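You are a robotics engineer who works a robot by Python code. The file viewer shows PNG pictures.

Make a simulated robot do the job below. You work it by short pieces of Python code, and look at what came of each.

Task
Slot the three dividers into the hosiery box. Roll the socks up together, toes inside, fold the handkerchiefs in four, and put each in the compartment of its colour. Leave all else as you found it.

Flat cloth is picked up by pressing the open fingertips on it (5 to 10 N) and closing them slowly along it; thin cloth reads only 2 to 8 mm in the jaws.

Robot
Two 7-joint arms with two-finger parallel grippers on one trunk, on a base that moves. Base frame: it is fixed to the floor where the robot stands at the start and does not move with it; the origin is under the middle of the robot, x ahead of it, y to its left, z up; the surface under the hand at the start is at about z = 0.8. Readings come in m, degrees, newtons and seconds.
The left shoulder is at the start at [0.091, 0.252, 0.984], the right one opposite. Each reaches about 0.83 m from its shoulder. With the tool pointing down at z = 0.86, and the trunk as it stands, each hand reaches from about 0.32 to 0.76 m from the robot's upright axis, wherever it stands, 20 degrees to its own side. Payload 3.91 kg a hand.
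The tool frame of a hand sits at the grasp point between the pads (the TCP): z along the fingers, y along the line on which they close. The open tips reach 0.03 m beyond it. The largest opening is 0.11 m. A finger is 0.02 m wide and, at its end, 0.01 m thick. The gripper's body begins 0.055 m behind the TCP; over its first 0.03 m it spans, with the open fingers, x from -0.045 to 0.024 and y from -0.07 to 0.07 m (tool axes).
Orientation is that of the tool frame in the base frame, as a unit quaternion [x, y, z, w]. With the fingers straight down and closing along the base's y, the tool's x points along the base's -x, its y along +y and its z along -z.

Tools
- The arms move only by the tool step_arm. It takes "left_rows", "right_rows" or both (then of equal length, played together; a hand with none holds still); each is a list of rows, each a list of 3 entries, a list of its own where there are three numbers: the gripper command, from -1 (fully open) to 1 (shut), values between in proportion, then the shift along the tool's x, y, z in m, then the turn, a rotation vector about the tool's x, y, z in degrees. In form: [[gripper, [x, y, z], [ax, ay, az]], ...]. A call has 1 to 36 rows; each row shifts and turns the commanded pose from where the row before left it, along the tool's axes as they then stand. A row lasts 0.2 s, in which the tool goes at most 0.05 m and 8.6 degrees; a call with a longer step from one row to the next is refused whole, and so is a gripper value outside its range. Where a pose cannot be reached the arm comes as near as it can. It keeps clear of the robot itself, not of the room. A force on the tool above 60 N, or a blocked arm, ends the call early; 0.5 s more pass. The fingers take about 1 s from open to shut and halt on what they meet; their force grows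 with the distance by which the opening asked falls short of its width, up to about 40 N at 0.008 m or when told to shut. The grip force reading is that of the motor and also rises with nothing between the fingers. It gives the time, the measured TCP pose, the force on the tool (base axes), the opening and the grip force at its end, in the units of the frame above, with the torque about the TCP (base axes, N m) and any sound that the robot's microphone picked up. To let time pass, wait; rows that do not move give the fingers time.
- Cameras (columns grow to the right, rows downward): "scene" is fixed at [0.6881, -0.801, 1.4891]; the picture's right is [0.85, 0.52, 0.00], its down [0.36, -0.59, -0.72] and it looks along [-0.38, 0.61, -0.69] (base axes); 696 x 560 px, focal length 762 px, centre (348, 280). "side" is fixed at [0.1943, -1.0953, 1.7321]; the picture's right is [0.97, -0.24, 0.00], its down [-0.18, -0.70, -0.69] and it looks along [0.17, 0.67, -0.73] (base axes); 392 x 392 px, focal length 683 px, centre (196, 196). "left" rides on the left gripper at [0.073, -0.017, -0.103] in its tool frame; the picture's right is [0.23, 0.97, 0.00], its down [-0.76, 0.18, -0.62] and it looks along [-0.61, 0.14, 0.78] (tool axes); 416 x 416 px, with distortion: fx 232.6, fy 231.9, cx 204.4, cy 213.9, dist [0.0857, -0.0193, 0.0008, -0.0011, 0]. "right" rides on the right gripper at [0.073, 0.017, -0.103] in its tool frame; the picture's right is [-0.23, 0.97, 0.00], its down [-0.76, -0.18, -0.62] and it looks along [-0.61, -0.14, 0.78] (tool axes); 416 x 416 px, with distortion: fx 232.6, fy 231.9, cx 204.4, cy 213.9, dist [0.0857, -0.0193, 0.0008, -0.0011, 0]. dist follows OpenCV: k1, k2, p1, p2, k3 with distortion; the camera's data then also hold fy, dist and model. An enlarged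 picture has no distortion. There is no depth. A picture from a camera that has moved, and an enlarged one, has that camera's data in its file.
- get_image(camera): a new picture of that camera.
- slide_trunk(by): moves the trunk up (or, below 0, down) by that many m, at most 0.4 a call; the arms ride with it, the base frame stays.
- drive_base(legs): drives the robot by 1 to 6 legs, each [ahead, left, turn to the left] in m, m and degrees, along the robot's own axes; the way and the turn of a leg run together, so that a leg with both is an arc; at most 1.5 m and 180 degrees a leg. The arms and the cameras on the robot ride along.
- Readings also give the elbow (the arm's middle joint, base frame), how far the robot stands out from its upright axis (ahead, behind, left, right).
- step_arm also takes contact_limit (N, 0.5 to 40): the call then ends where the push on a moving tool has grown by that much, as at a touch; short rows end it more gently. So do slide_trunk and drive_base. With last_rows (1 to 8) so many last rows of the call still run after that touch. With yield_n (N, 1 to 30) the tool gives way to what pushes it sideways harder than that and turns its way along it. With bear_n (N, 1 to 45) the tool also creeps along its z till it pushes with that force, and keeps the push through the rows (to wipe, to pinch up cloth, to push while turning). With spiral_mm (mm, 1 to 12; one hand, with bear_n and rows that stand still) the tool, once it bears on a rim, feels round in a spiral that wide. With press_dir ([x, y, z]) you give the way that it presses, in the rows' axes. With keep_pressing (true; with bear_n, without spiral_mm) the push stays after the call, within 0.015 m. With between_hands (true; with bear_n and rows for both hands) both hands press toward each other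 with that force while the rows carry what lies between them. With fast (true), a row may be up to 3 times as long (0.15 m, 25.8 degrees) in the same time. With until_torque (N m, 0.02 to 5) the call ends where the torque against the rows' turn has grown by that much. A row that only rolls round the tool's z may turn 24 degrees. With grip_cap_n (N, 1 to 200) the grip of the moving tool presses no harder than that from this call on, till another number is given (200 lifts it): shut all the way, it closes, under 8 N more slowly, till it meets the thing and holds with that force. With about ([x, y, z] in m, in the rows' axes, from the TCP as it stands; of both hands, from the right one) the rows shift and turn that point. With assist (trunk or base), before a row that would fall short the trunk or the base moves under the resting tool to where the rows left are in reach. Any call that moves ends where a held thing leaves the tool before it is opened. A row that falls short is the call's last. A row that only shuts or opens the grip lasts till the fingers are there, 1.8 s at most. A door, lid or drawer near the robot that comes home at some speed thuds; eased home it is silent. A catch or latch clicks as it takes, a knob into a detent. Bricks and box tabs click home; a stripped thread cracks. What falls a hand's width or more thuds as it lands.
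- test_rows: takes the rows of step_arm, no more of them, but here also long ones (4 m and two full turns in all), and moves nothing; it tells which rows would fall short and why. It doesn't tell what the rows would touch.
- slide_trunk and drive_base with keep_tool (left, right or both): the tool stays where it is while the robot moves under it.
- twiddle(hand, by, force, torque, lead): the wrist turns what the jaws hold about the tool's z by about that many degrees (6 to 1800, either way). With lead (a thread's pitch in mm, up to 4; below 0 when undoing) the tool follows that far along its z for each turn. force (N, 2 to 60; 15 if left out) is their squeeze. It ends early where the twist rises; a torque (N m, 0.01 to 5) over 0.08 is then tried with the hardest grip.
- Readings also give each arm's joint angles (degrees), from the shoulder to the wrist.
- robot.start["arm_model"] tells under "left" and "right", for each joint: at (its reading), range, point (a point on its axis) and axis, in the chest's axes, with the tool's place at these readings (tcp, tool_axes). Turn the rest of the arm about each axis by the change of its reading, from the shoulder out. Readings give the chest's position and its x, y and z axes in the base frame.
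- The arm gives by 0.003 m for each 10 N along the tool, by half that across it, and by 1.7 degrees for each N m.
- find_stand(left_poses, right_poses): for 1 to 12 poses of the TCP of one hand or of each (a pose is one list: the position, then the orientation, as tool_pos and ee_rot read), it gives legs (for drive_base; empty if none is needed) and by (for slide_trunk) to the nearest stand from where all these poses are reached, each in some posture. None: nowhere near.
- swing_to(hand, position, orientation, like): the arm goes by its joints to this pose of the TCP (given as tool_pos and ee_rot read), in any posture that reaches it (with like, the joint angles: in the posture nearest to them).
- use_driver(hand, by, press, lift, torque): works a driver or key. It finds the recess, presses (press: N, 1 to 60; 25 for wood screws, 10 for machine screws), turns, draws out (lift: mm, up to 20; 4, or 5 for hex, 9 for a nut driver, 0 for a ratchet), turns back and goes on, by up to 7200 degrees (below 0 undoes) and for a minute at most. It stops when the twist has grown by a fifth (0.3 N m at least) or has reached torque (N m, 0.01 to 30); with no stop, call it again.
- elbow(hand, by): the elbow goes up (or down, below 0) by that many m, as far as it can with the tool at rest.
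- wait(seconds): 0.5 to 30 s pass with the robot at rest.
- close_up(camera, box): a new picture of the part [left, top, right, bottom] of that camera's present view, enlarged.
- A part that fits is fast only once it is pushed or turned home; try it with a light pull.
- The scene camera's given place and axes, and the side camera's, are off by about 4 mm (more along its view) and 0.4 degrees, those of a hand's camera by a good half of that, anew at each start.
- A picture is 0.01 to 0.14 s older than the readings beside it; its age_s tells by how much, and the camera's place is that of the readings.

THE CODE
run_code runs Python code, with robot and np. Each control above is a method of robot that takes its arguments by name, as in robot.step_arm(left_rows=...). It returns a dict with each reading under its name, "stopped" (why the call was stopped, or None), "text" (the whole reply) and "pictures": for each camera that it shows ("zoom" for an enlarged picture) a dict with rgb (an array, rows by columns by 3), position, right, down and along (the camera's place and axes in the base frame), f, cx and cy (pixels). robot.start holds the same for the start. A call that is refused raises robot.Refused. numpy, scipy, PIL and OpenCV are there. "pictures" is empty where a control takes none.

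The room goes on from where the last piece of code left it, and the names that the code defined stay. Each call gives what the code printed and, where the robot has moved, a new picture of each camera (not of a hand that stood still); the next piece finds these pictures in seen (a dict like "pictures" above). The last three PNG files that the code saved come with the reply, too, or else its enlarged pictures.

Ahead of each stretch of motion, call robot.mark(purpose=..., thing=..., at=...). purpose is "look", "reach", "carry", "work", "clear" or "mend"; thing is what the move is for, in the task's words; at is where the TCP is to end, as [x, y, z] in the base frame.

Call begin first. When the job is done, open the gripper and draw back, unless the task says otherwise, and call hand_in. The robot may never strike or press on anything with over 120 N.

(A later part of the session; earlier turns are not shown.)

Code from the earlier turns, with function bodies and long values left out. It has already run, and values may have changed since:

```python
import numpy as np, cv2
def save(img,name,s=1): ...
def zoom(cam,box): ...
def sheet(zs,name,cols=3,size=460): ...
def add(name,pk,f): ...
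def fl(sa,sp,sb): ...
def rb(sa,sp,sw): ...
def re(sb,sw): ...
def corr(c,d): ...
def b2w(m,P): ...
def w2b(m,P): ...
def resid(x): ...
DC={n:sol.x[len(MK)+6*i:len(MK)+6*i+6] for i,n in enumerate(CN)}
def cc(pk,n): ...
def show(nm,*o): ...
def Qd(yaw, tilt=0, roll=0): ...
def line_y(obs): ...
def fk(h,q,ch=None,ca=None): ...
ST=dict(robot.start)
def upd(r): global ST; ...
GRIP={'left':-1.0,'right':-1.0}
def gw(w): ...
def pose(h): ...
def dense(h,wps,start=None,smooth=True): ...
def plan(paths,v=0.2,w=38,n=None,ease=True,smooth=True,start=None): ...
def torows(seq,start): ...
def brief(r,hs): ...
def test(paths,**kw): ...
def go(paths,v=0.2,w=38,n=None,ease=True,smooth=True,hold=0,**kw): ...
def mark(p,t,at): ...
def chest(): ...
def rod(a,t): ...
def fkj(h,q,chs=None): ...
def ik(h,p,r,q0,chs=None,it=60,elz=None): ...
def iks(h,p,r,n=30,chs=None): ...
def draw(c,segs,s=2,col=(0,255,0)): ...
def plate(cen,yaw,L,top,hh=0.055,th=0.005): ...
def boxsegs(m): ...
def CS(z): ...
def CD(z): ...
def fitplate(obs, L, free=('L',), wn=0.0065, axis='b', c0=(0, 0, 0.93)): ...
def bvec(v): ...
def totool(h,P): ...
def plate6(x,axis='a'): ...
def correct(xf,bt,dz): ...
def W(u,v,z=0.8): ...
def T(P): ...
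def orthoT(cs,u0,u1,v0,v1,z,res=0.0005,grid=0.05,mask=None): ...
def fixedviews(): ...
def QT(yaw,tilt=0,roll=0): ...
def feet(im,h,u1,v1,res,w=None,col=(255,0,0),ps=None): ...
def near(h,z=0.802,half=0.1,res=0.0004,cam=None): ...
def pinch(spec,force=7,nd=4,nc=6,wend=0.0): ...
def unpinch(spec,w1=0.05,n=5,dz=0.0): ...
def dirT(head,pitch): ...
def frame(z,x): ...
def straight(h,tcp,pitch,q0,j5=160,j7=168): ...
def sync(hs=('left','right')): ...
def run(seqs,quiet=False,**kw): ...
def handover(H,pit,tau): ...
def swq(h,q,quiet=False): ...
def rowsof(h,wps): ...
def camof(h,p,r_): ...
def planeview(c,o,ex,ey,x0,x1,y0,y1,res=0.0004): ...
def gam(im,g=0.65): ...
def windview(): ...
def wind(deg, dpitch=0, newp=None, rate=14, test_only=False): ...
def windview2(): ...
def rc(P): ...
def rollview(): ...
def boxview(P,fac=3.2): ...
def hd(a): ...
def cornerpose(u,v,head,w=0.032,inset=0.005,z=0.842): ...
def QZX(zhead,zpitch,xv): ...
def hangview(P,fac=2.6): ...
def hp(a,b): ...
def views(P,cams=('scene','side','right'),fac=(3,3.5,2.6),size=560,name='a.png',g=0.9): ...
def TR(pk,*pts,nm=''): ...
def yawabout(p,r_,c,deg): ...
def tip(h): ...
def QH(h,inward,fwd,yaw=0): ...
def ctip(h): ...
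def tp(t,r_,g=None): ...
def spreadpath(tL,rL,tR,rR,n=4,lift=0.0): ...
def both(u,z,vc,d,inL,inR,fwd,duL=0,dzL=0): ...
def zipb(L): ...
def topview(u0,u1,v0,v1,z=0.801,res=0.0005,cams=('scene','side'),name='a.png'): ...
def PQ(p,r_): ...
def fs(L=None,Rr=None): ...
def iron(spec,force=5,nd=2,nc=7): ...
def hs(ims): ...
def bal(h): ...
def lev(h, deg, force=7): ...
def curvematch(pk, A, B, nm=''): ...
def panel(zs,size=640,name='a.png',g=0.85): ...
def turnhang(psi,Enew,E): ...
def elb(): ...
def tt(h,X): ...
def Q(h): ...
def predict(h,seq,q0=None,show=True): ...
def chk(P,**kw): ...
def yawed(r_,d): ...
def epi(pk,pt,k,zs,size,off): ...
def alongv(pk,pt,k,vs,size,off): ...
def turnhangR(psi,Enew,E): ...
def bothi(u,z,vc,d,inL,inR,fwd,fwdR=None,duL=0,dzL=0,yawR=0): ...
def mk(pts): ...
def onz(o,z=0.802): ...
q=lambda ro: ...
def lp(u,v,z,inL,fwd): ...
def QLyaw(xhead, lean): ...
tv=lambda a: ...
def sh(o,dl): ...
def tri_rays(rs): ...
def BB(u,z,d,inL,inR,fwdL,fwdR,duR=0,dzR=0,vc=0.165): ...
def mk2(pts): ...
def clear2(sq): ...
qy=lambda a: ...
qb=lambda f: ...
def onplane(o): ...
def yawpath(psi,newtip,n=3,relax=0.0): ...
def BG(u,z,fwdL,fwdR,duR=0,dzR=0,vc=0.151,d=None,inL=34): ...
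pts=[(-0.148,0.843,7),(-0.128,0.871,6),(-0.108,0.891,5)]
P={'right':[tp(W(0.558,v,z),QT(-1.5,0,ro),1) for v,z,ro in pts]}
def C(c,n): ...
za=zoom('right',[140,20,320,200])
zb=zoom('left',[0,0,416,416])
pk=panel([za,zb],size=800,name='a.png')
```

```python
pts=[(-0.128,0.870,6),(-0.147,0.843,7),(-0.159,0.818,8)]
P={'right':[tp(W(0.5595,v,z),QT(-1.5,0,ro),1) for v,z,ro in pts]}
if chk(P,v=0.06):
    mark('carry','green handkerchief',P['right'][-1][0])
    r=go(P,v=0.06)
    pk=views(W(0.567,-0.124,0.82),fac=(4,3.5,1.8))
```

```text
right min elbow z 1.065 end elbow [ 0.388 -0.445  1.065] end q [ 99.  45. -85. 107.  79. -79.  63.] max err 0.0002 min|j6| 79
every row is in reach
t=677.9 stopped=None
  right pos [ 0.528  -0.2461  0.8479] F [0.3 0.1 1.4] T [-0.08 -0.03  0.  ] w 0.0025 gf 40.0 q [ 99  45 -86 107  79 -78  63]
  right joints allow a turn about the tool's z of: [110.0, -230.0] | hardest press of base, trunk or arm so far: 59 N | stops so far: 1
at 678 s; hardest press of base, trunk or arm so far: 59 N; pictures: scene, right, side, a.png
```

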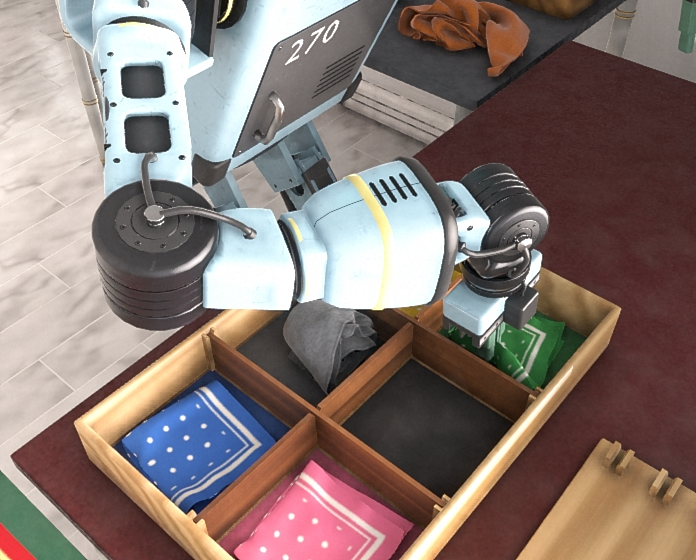

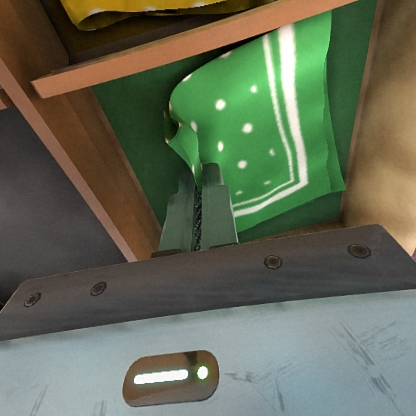

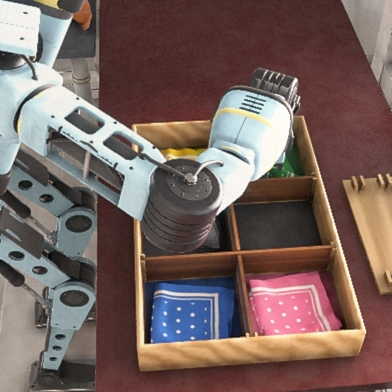

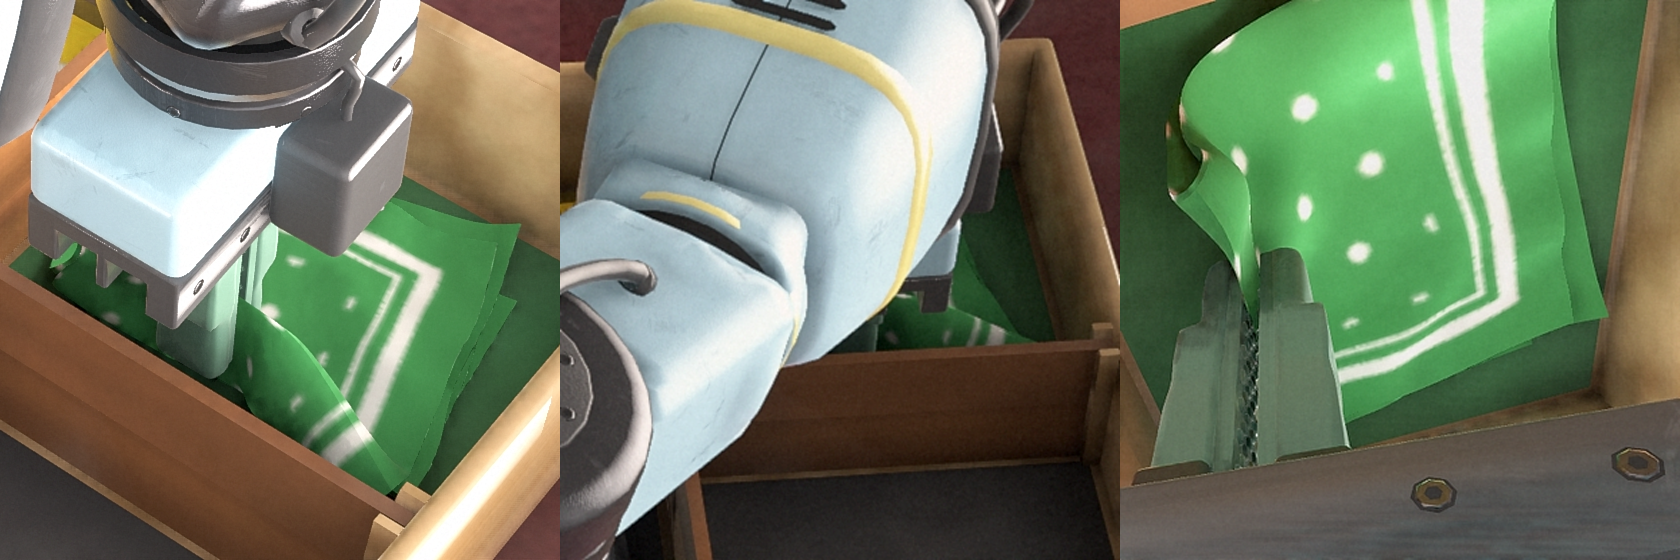

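```python
UG=0.5595
rows_=[(-0.1605,0.8185,8),(-0.162,0.82,7),(-0.164,0.826,5.5),(-0.167,0.835,4),(-0.17,0.847,3),(-0.172,0.862,2),(-0.172,0.88,1),(-0.171,0.90,1),(-0.17,0.92,1),(-0.17,0.93,1)]
S=[tp(W(UG,v,z),QT(-1.5,0,ro),gw(0.016 if i==0 else 0.018)) for i,(v,z,ro) in enumerate(rows_)]
o=predict('right',S);print(min(x[2][2] for x in o),max(x[1] for x in o))
if min(x[2][2] for x in o)>0.99 and max(x[1] for x in o)<0.004:
    mark('clear','green handkerchief',S[-1][0])
    r=run({'right':S})
    pk=views(W(0.567,-0.124,0.82),fac=(4,3.5,2.0))
```

```text
right min elbow z 1.066 end elbow [ 0.404 -0.439  1.121] end q [111.  43. -82. 109.  88. -95.  67.] max err 0.0002 min|j6| 79
1.0657415436240203 0.0001744903650501554
t=680.3 stopped=None
  right pos [ 0.5261 -0.2527  0.9603] F [-0.2  0.4 -0.1] T [-0.06 -0.02 -0.01] w 0.0184 gf 0.0 q [111  44 -82 110  88 -95  67]
  right joints allow a turn about the tool's z of: [100.0, -230.0] | hardest press of base, trunk or arm so far: 59 N | stops so far: 1
at 680 s; hardest press of base, trunk or arm so far: 59 N; pictures: scene, right, side, a.png
```

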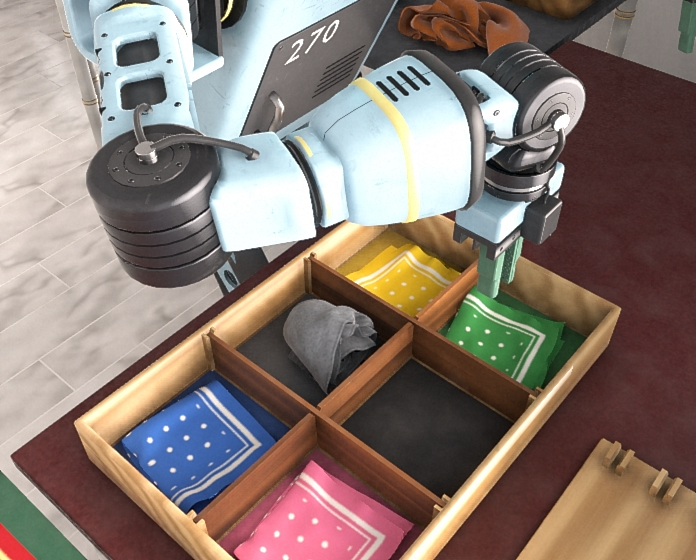

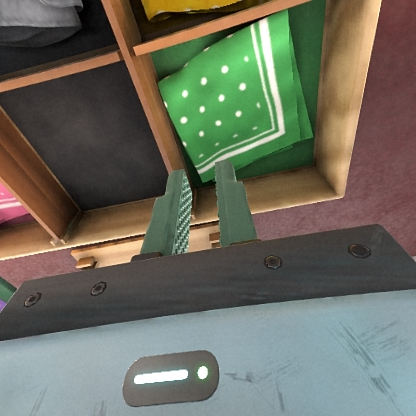

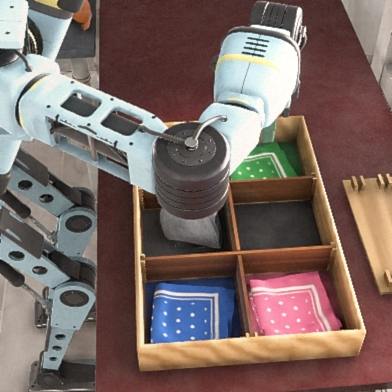

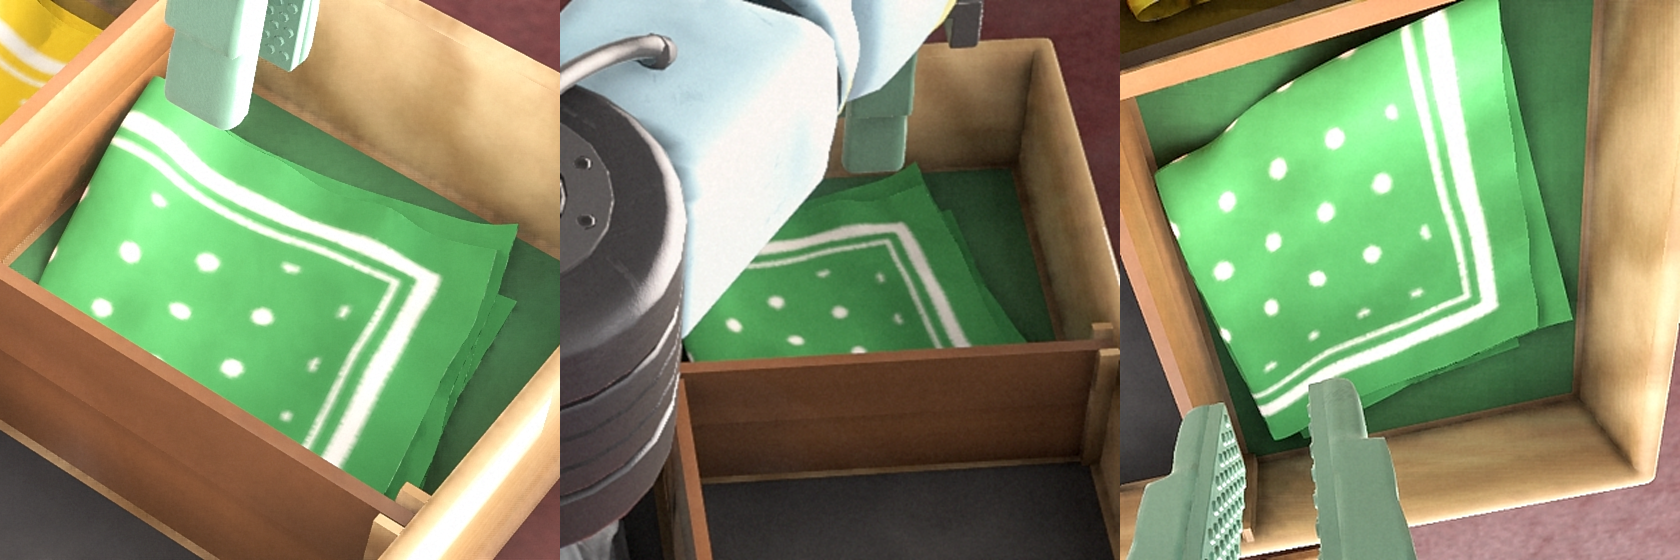

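```python
for end in [(0.50,-0.30,1.05),(0.47,-0.36,1.06),(0.45,-0.25,1.05),(0.52,-0.36,1.08)]:
    mid=(0.5*(0.5595+end[0])+0.01,0.6*-0.17+0.4*end[1],1.01)
    P={'right':[tp(W(*mid),QT(-1.5,0,1),-0.3),tp(W(*end),QT(-1.5,0,0),-1)]}
    print(end,chk(P,v=0.16))
print(GRIP, ST['left_opening'] if 'left_opening' in ST else [k for k in ST if 'left' in k])
```

```text
right min elbow z 1.125 end elbow [ 0.31  -0.52   1.166] end q [ 122.   64.  -73.  117.  103. -109.   57.] max err 0.0001 min|j6| 96
every row is in reach
(0.5, -0.3, 1.05) True
right min elbow z 1.124 end elbow [ 0.254 -0.547  1.163] end q [ 123.   75.  -71.  119.  104. -111.   48.] max err 0.0002 min|j6| 96
every row is in reach
(0.47, -0.36, 1.06) True
right min elbow z 1.125 end elbow [ 0.322 -0.513  1.17 ] end q [ 123.   62.  -71.  128.  108. -107.   71.] max err 0.0001 min|j6| 96
every row is in reach
(0.45, -0.25, 1.05) True
right min elbow z 1.124 end elbow [ 0.294 -0.528  1.174] end q [ 126.   67.  -73.  107.  102. -113.   44.] max err 0.0002 min|j6| 96
every row is in reach
(0.52, -0.36, 1.08) True
{'left': -0.6727272727272726, 'right': 0.6727272727272727} ['left_tool_pos', 'left_ee_rot', 'left_force', 'left_wrist_torque', 'left_grip_width', 'left_finger_force', 'left_joint angles', 'left_elbow', 'trunk travel left (down, up)', 'left_mean force', "left joints allow a turn about the tool's z of", 'left hand out of reach, approached as far as the arm can', 'stopped in row 7 (left hand)']
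at 680 s; hardest press of base, trunk or arm so far: 59 N; pictures: scene, side
```

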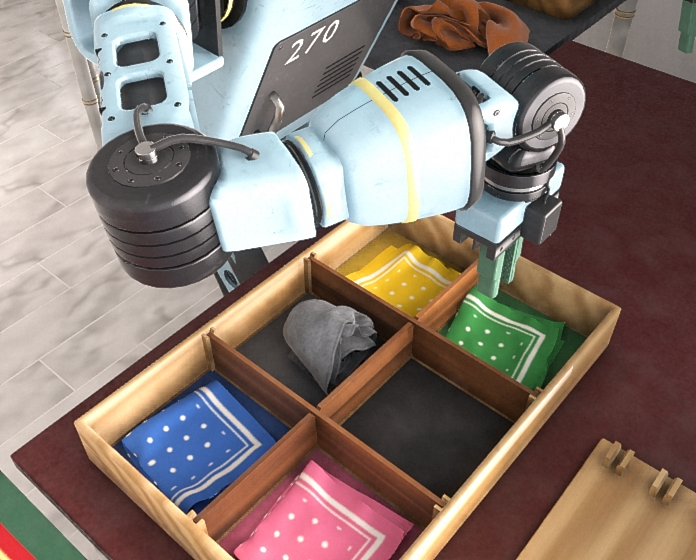

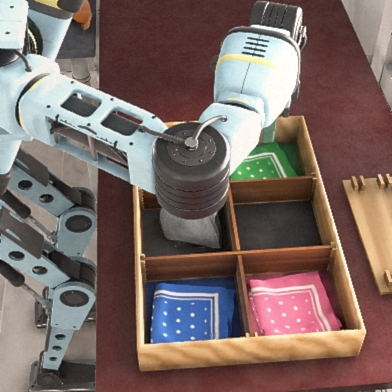

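```python
end=(0.50,-0.28,1.05)
mid=(0.54,-0.21,1.005)
P={'right':[tp(W(*mid),QT(-1.5,0,1),-0.3),tp(W(*end),QT(-1.5,0,0),-1)]}
if chk(P,v=0.16):
    mark('clear','hosiery box',P['right'][-1][0])
    r=go(P,v=0.16)
    z1=zoom('scene',[60,160,640,560]);z2=zoom('side',[110,100,380,380])
    pk=panel([z1,z2],size=800,name='a.png')
print(ST['left_grip_width'],ST['right_grip_width'])
```

```text
right min elbow z 1.125 end elbow [ 0.324 -0.512  1.167] end q [ 122.   62.  -73.  118.  103. -108.   60.] max err 0.0002 min|j6| 96
every row is in reach
t=682.4 stopped=None
  right pos [ 0.4516 -0.3522  1.0801] F [-0.2  0.  -0.1] T [ 0.   -0.02  0.  ] w 0.1100 gf 0.0 q [ 126   62  -78  118  104 -106   60]
  right joints allow a turn about the tool's z of: [110.0, -230.0] | hardest press of base, trunk or arm so far: 59 N | stops so far: 1
0.0922 0.11
at 682 s; hardest press of base, trunk or arm so far: 59 N; pictures: scene, right, side, a.png
```

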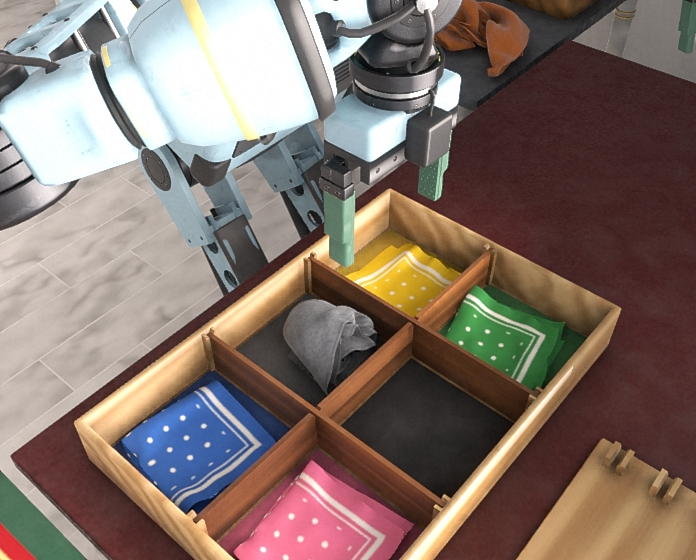

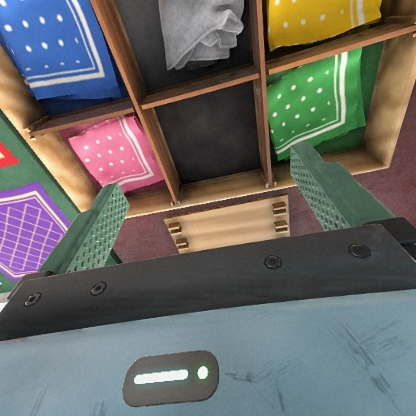

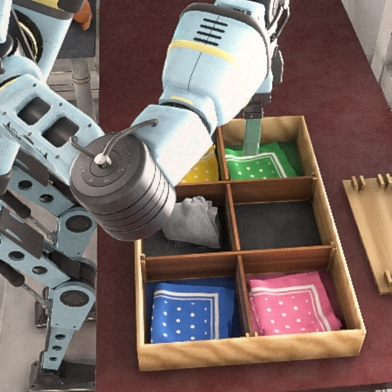

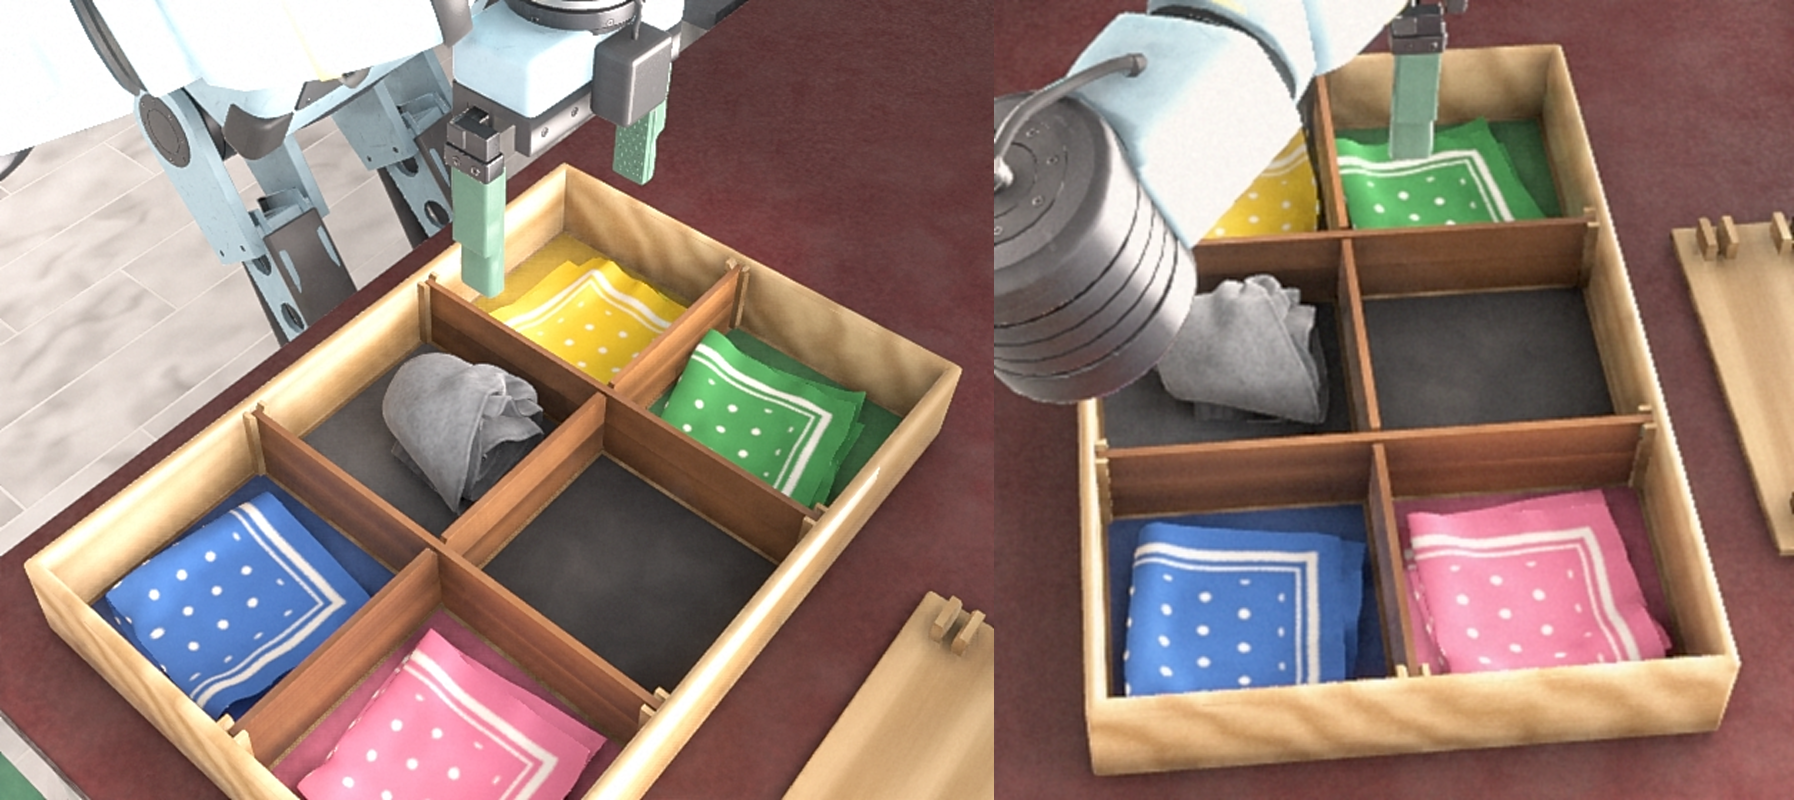

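```python
s0=robot.start['pictures']
n1=robot.get_image(camera='scene')['pictures']['scene']['rgb'];n2=robot.get_image(camera='side')['pictures']['side']['rgb']
row1=np.hstack([s0['scene']['rgb'],cv2.resize(s0['side']['rgb'],(560,560))]);row2=np.hstack([n1,cv2.resize(n2,(560,560))])
save(np.vstack([row1,row2]),'a.png')
zl=robot.get_image(camera='left')['pictures']['left']['rgb']
save(np.hstack([cv2.resize(s0['left']['rgb'],(600,600)),cv2.resize(s0['right']['rgb'],(600,600)),cv2.resize(zl,(600,600))]),'b.png')
```

```text
at 682 s; hardest press of base, trunk or arm so far: 59 N; pictures: a.png, b.png
```

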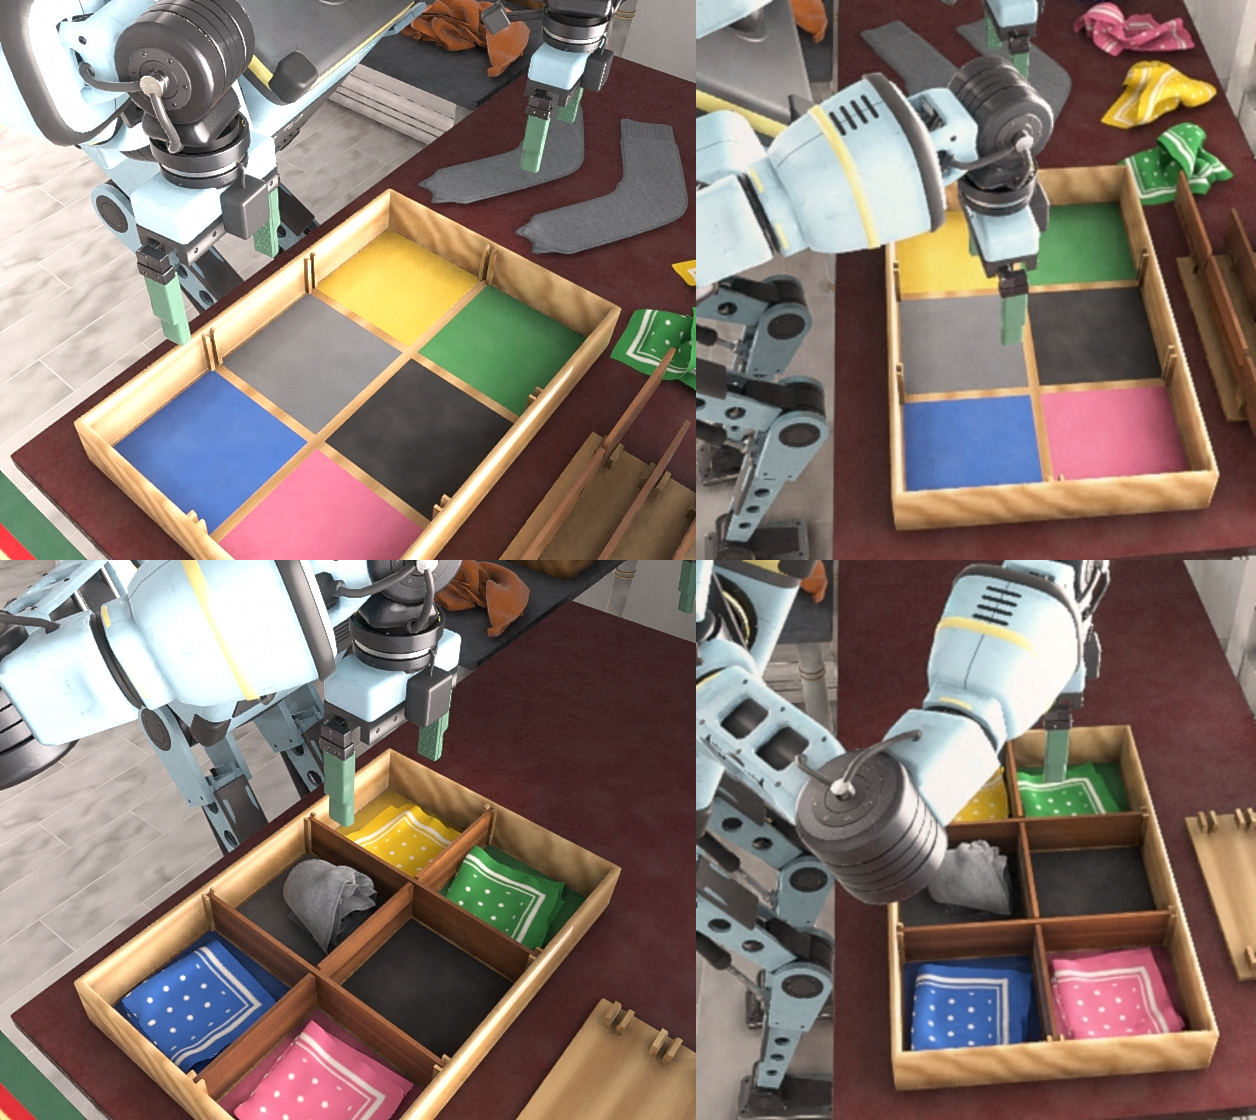

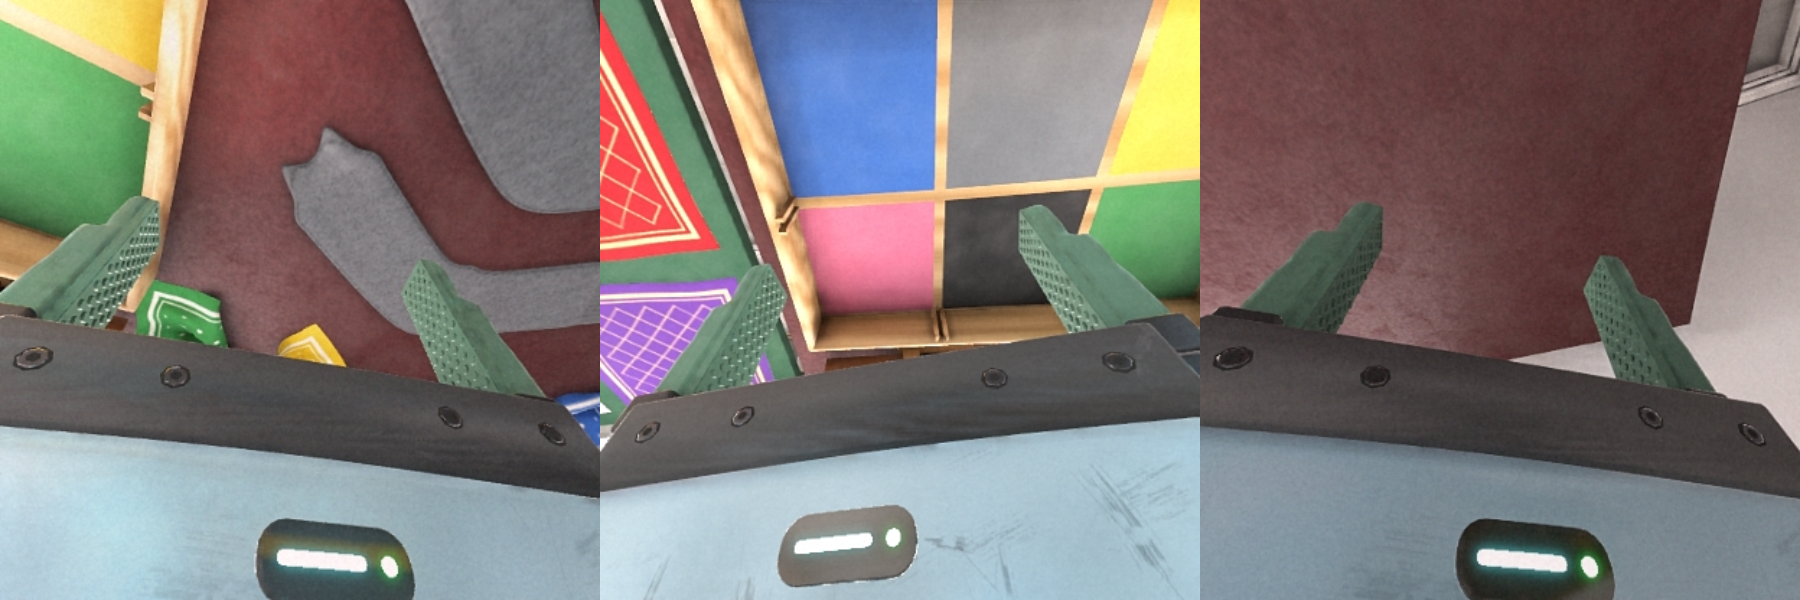

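Request:
hand_in()

```text
Handed in.
```

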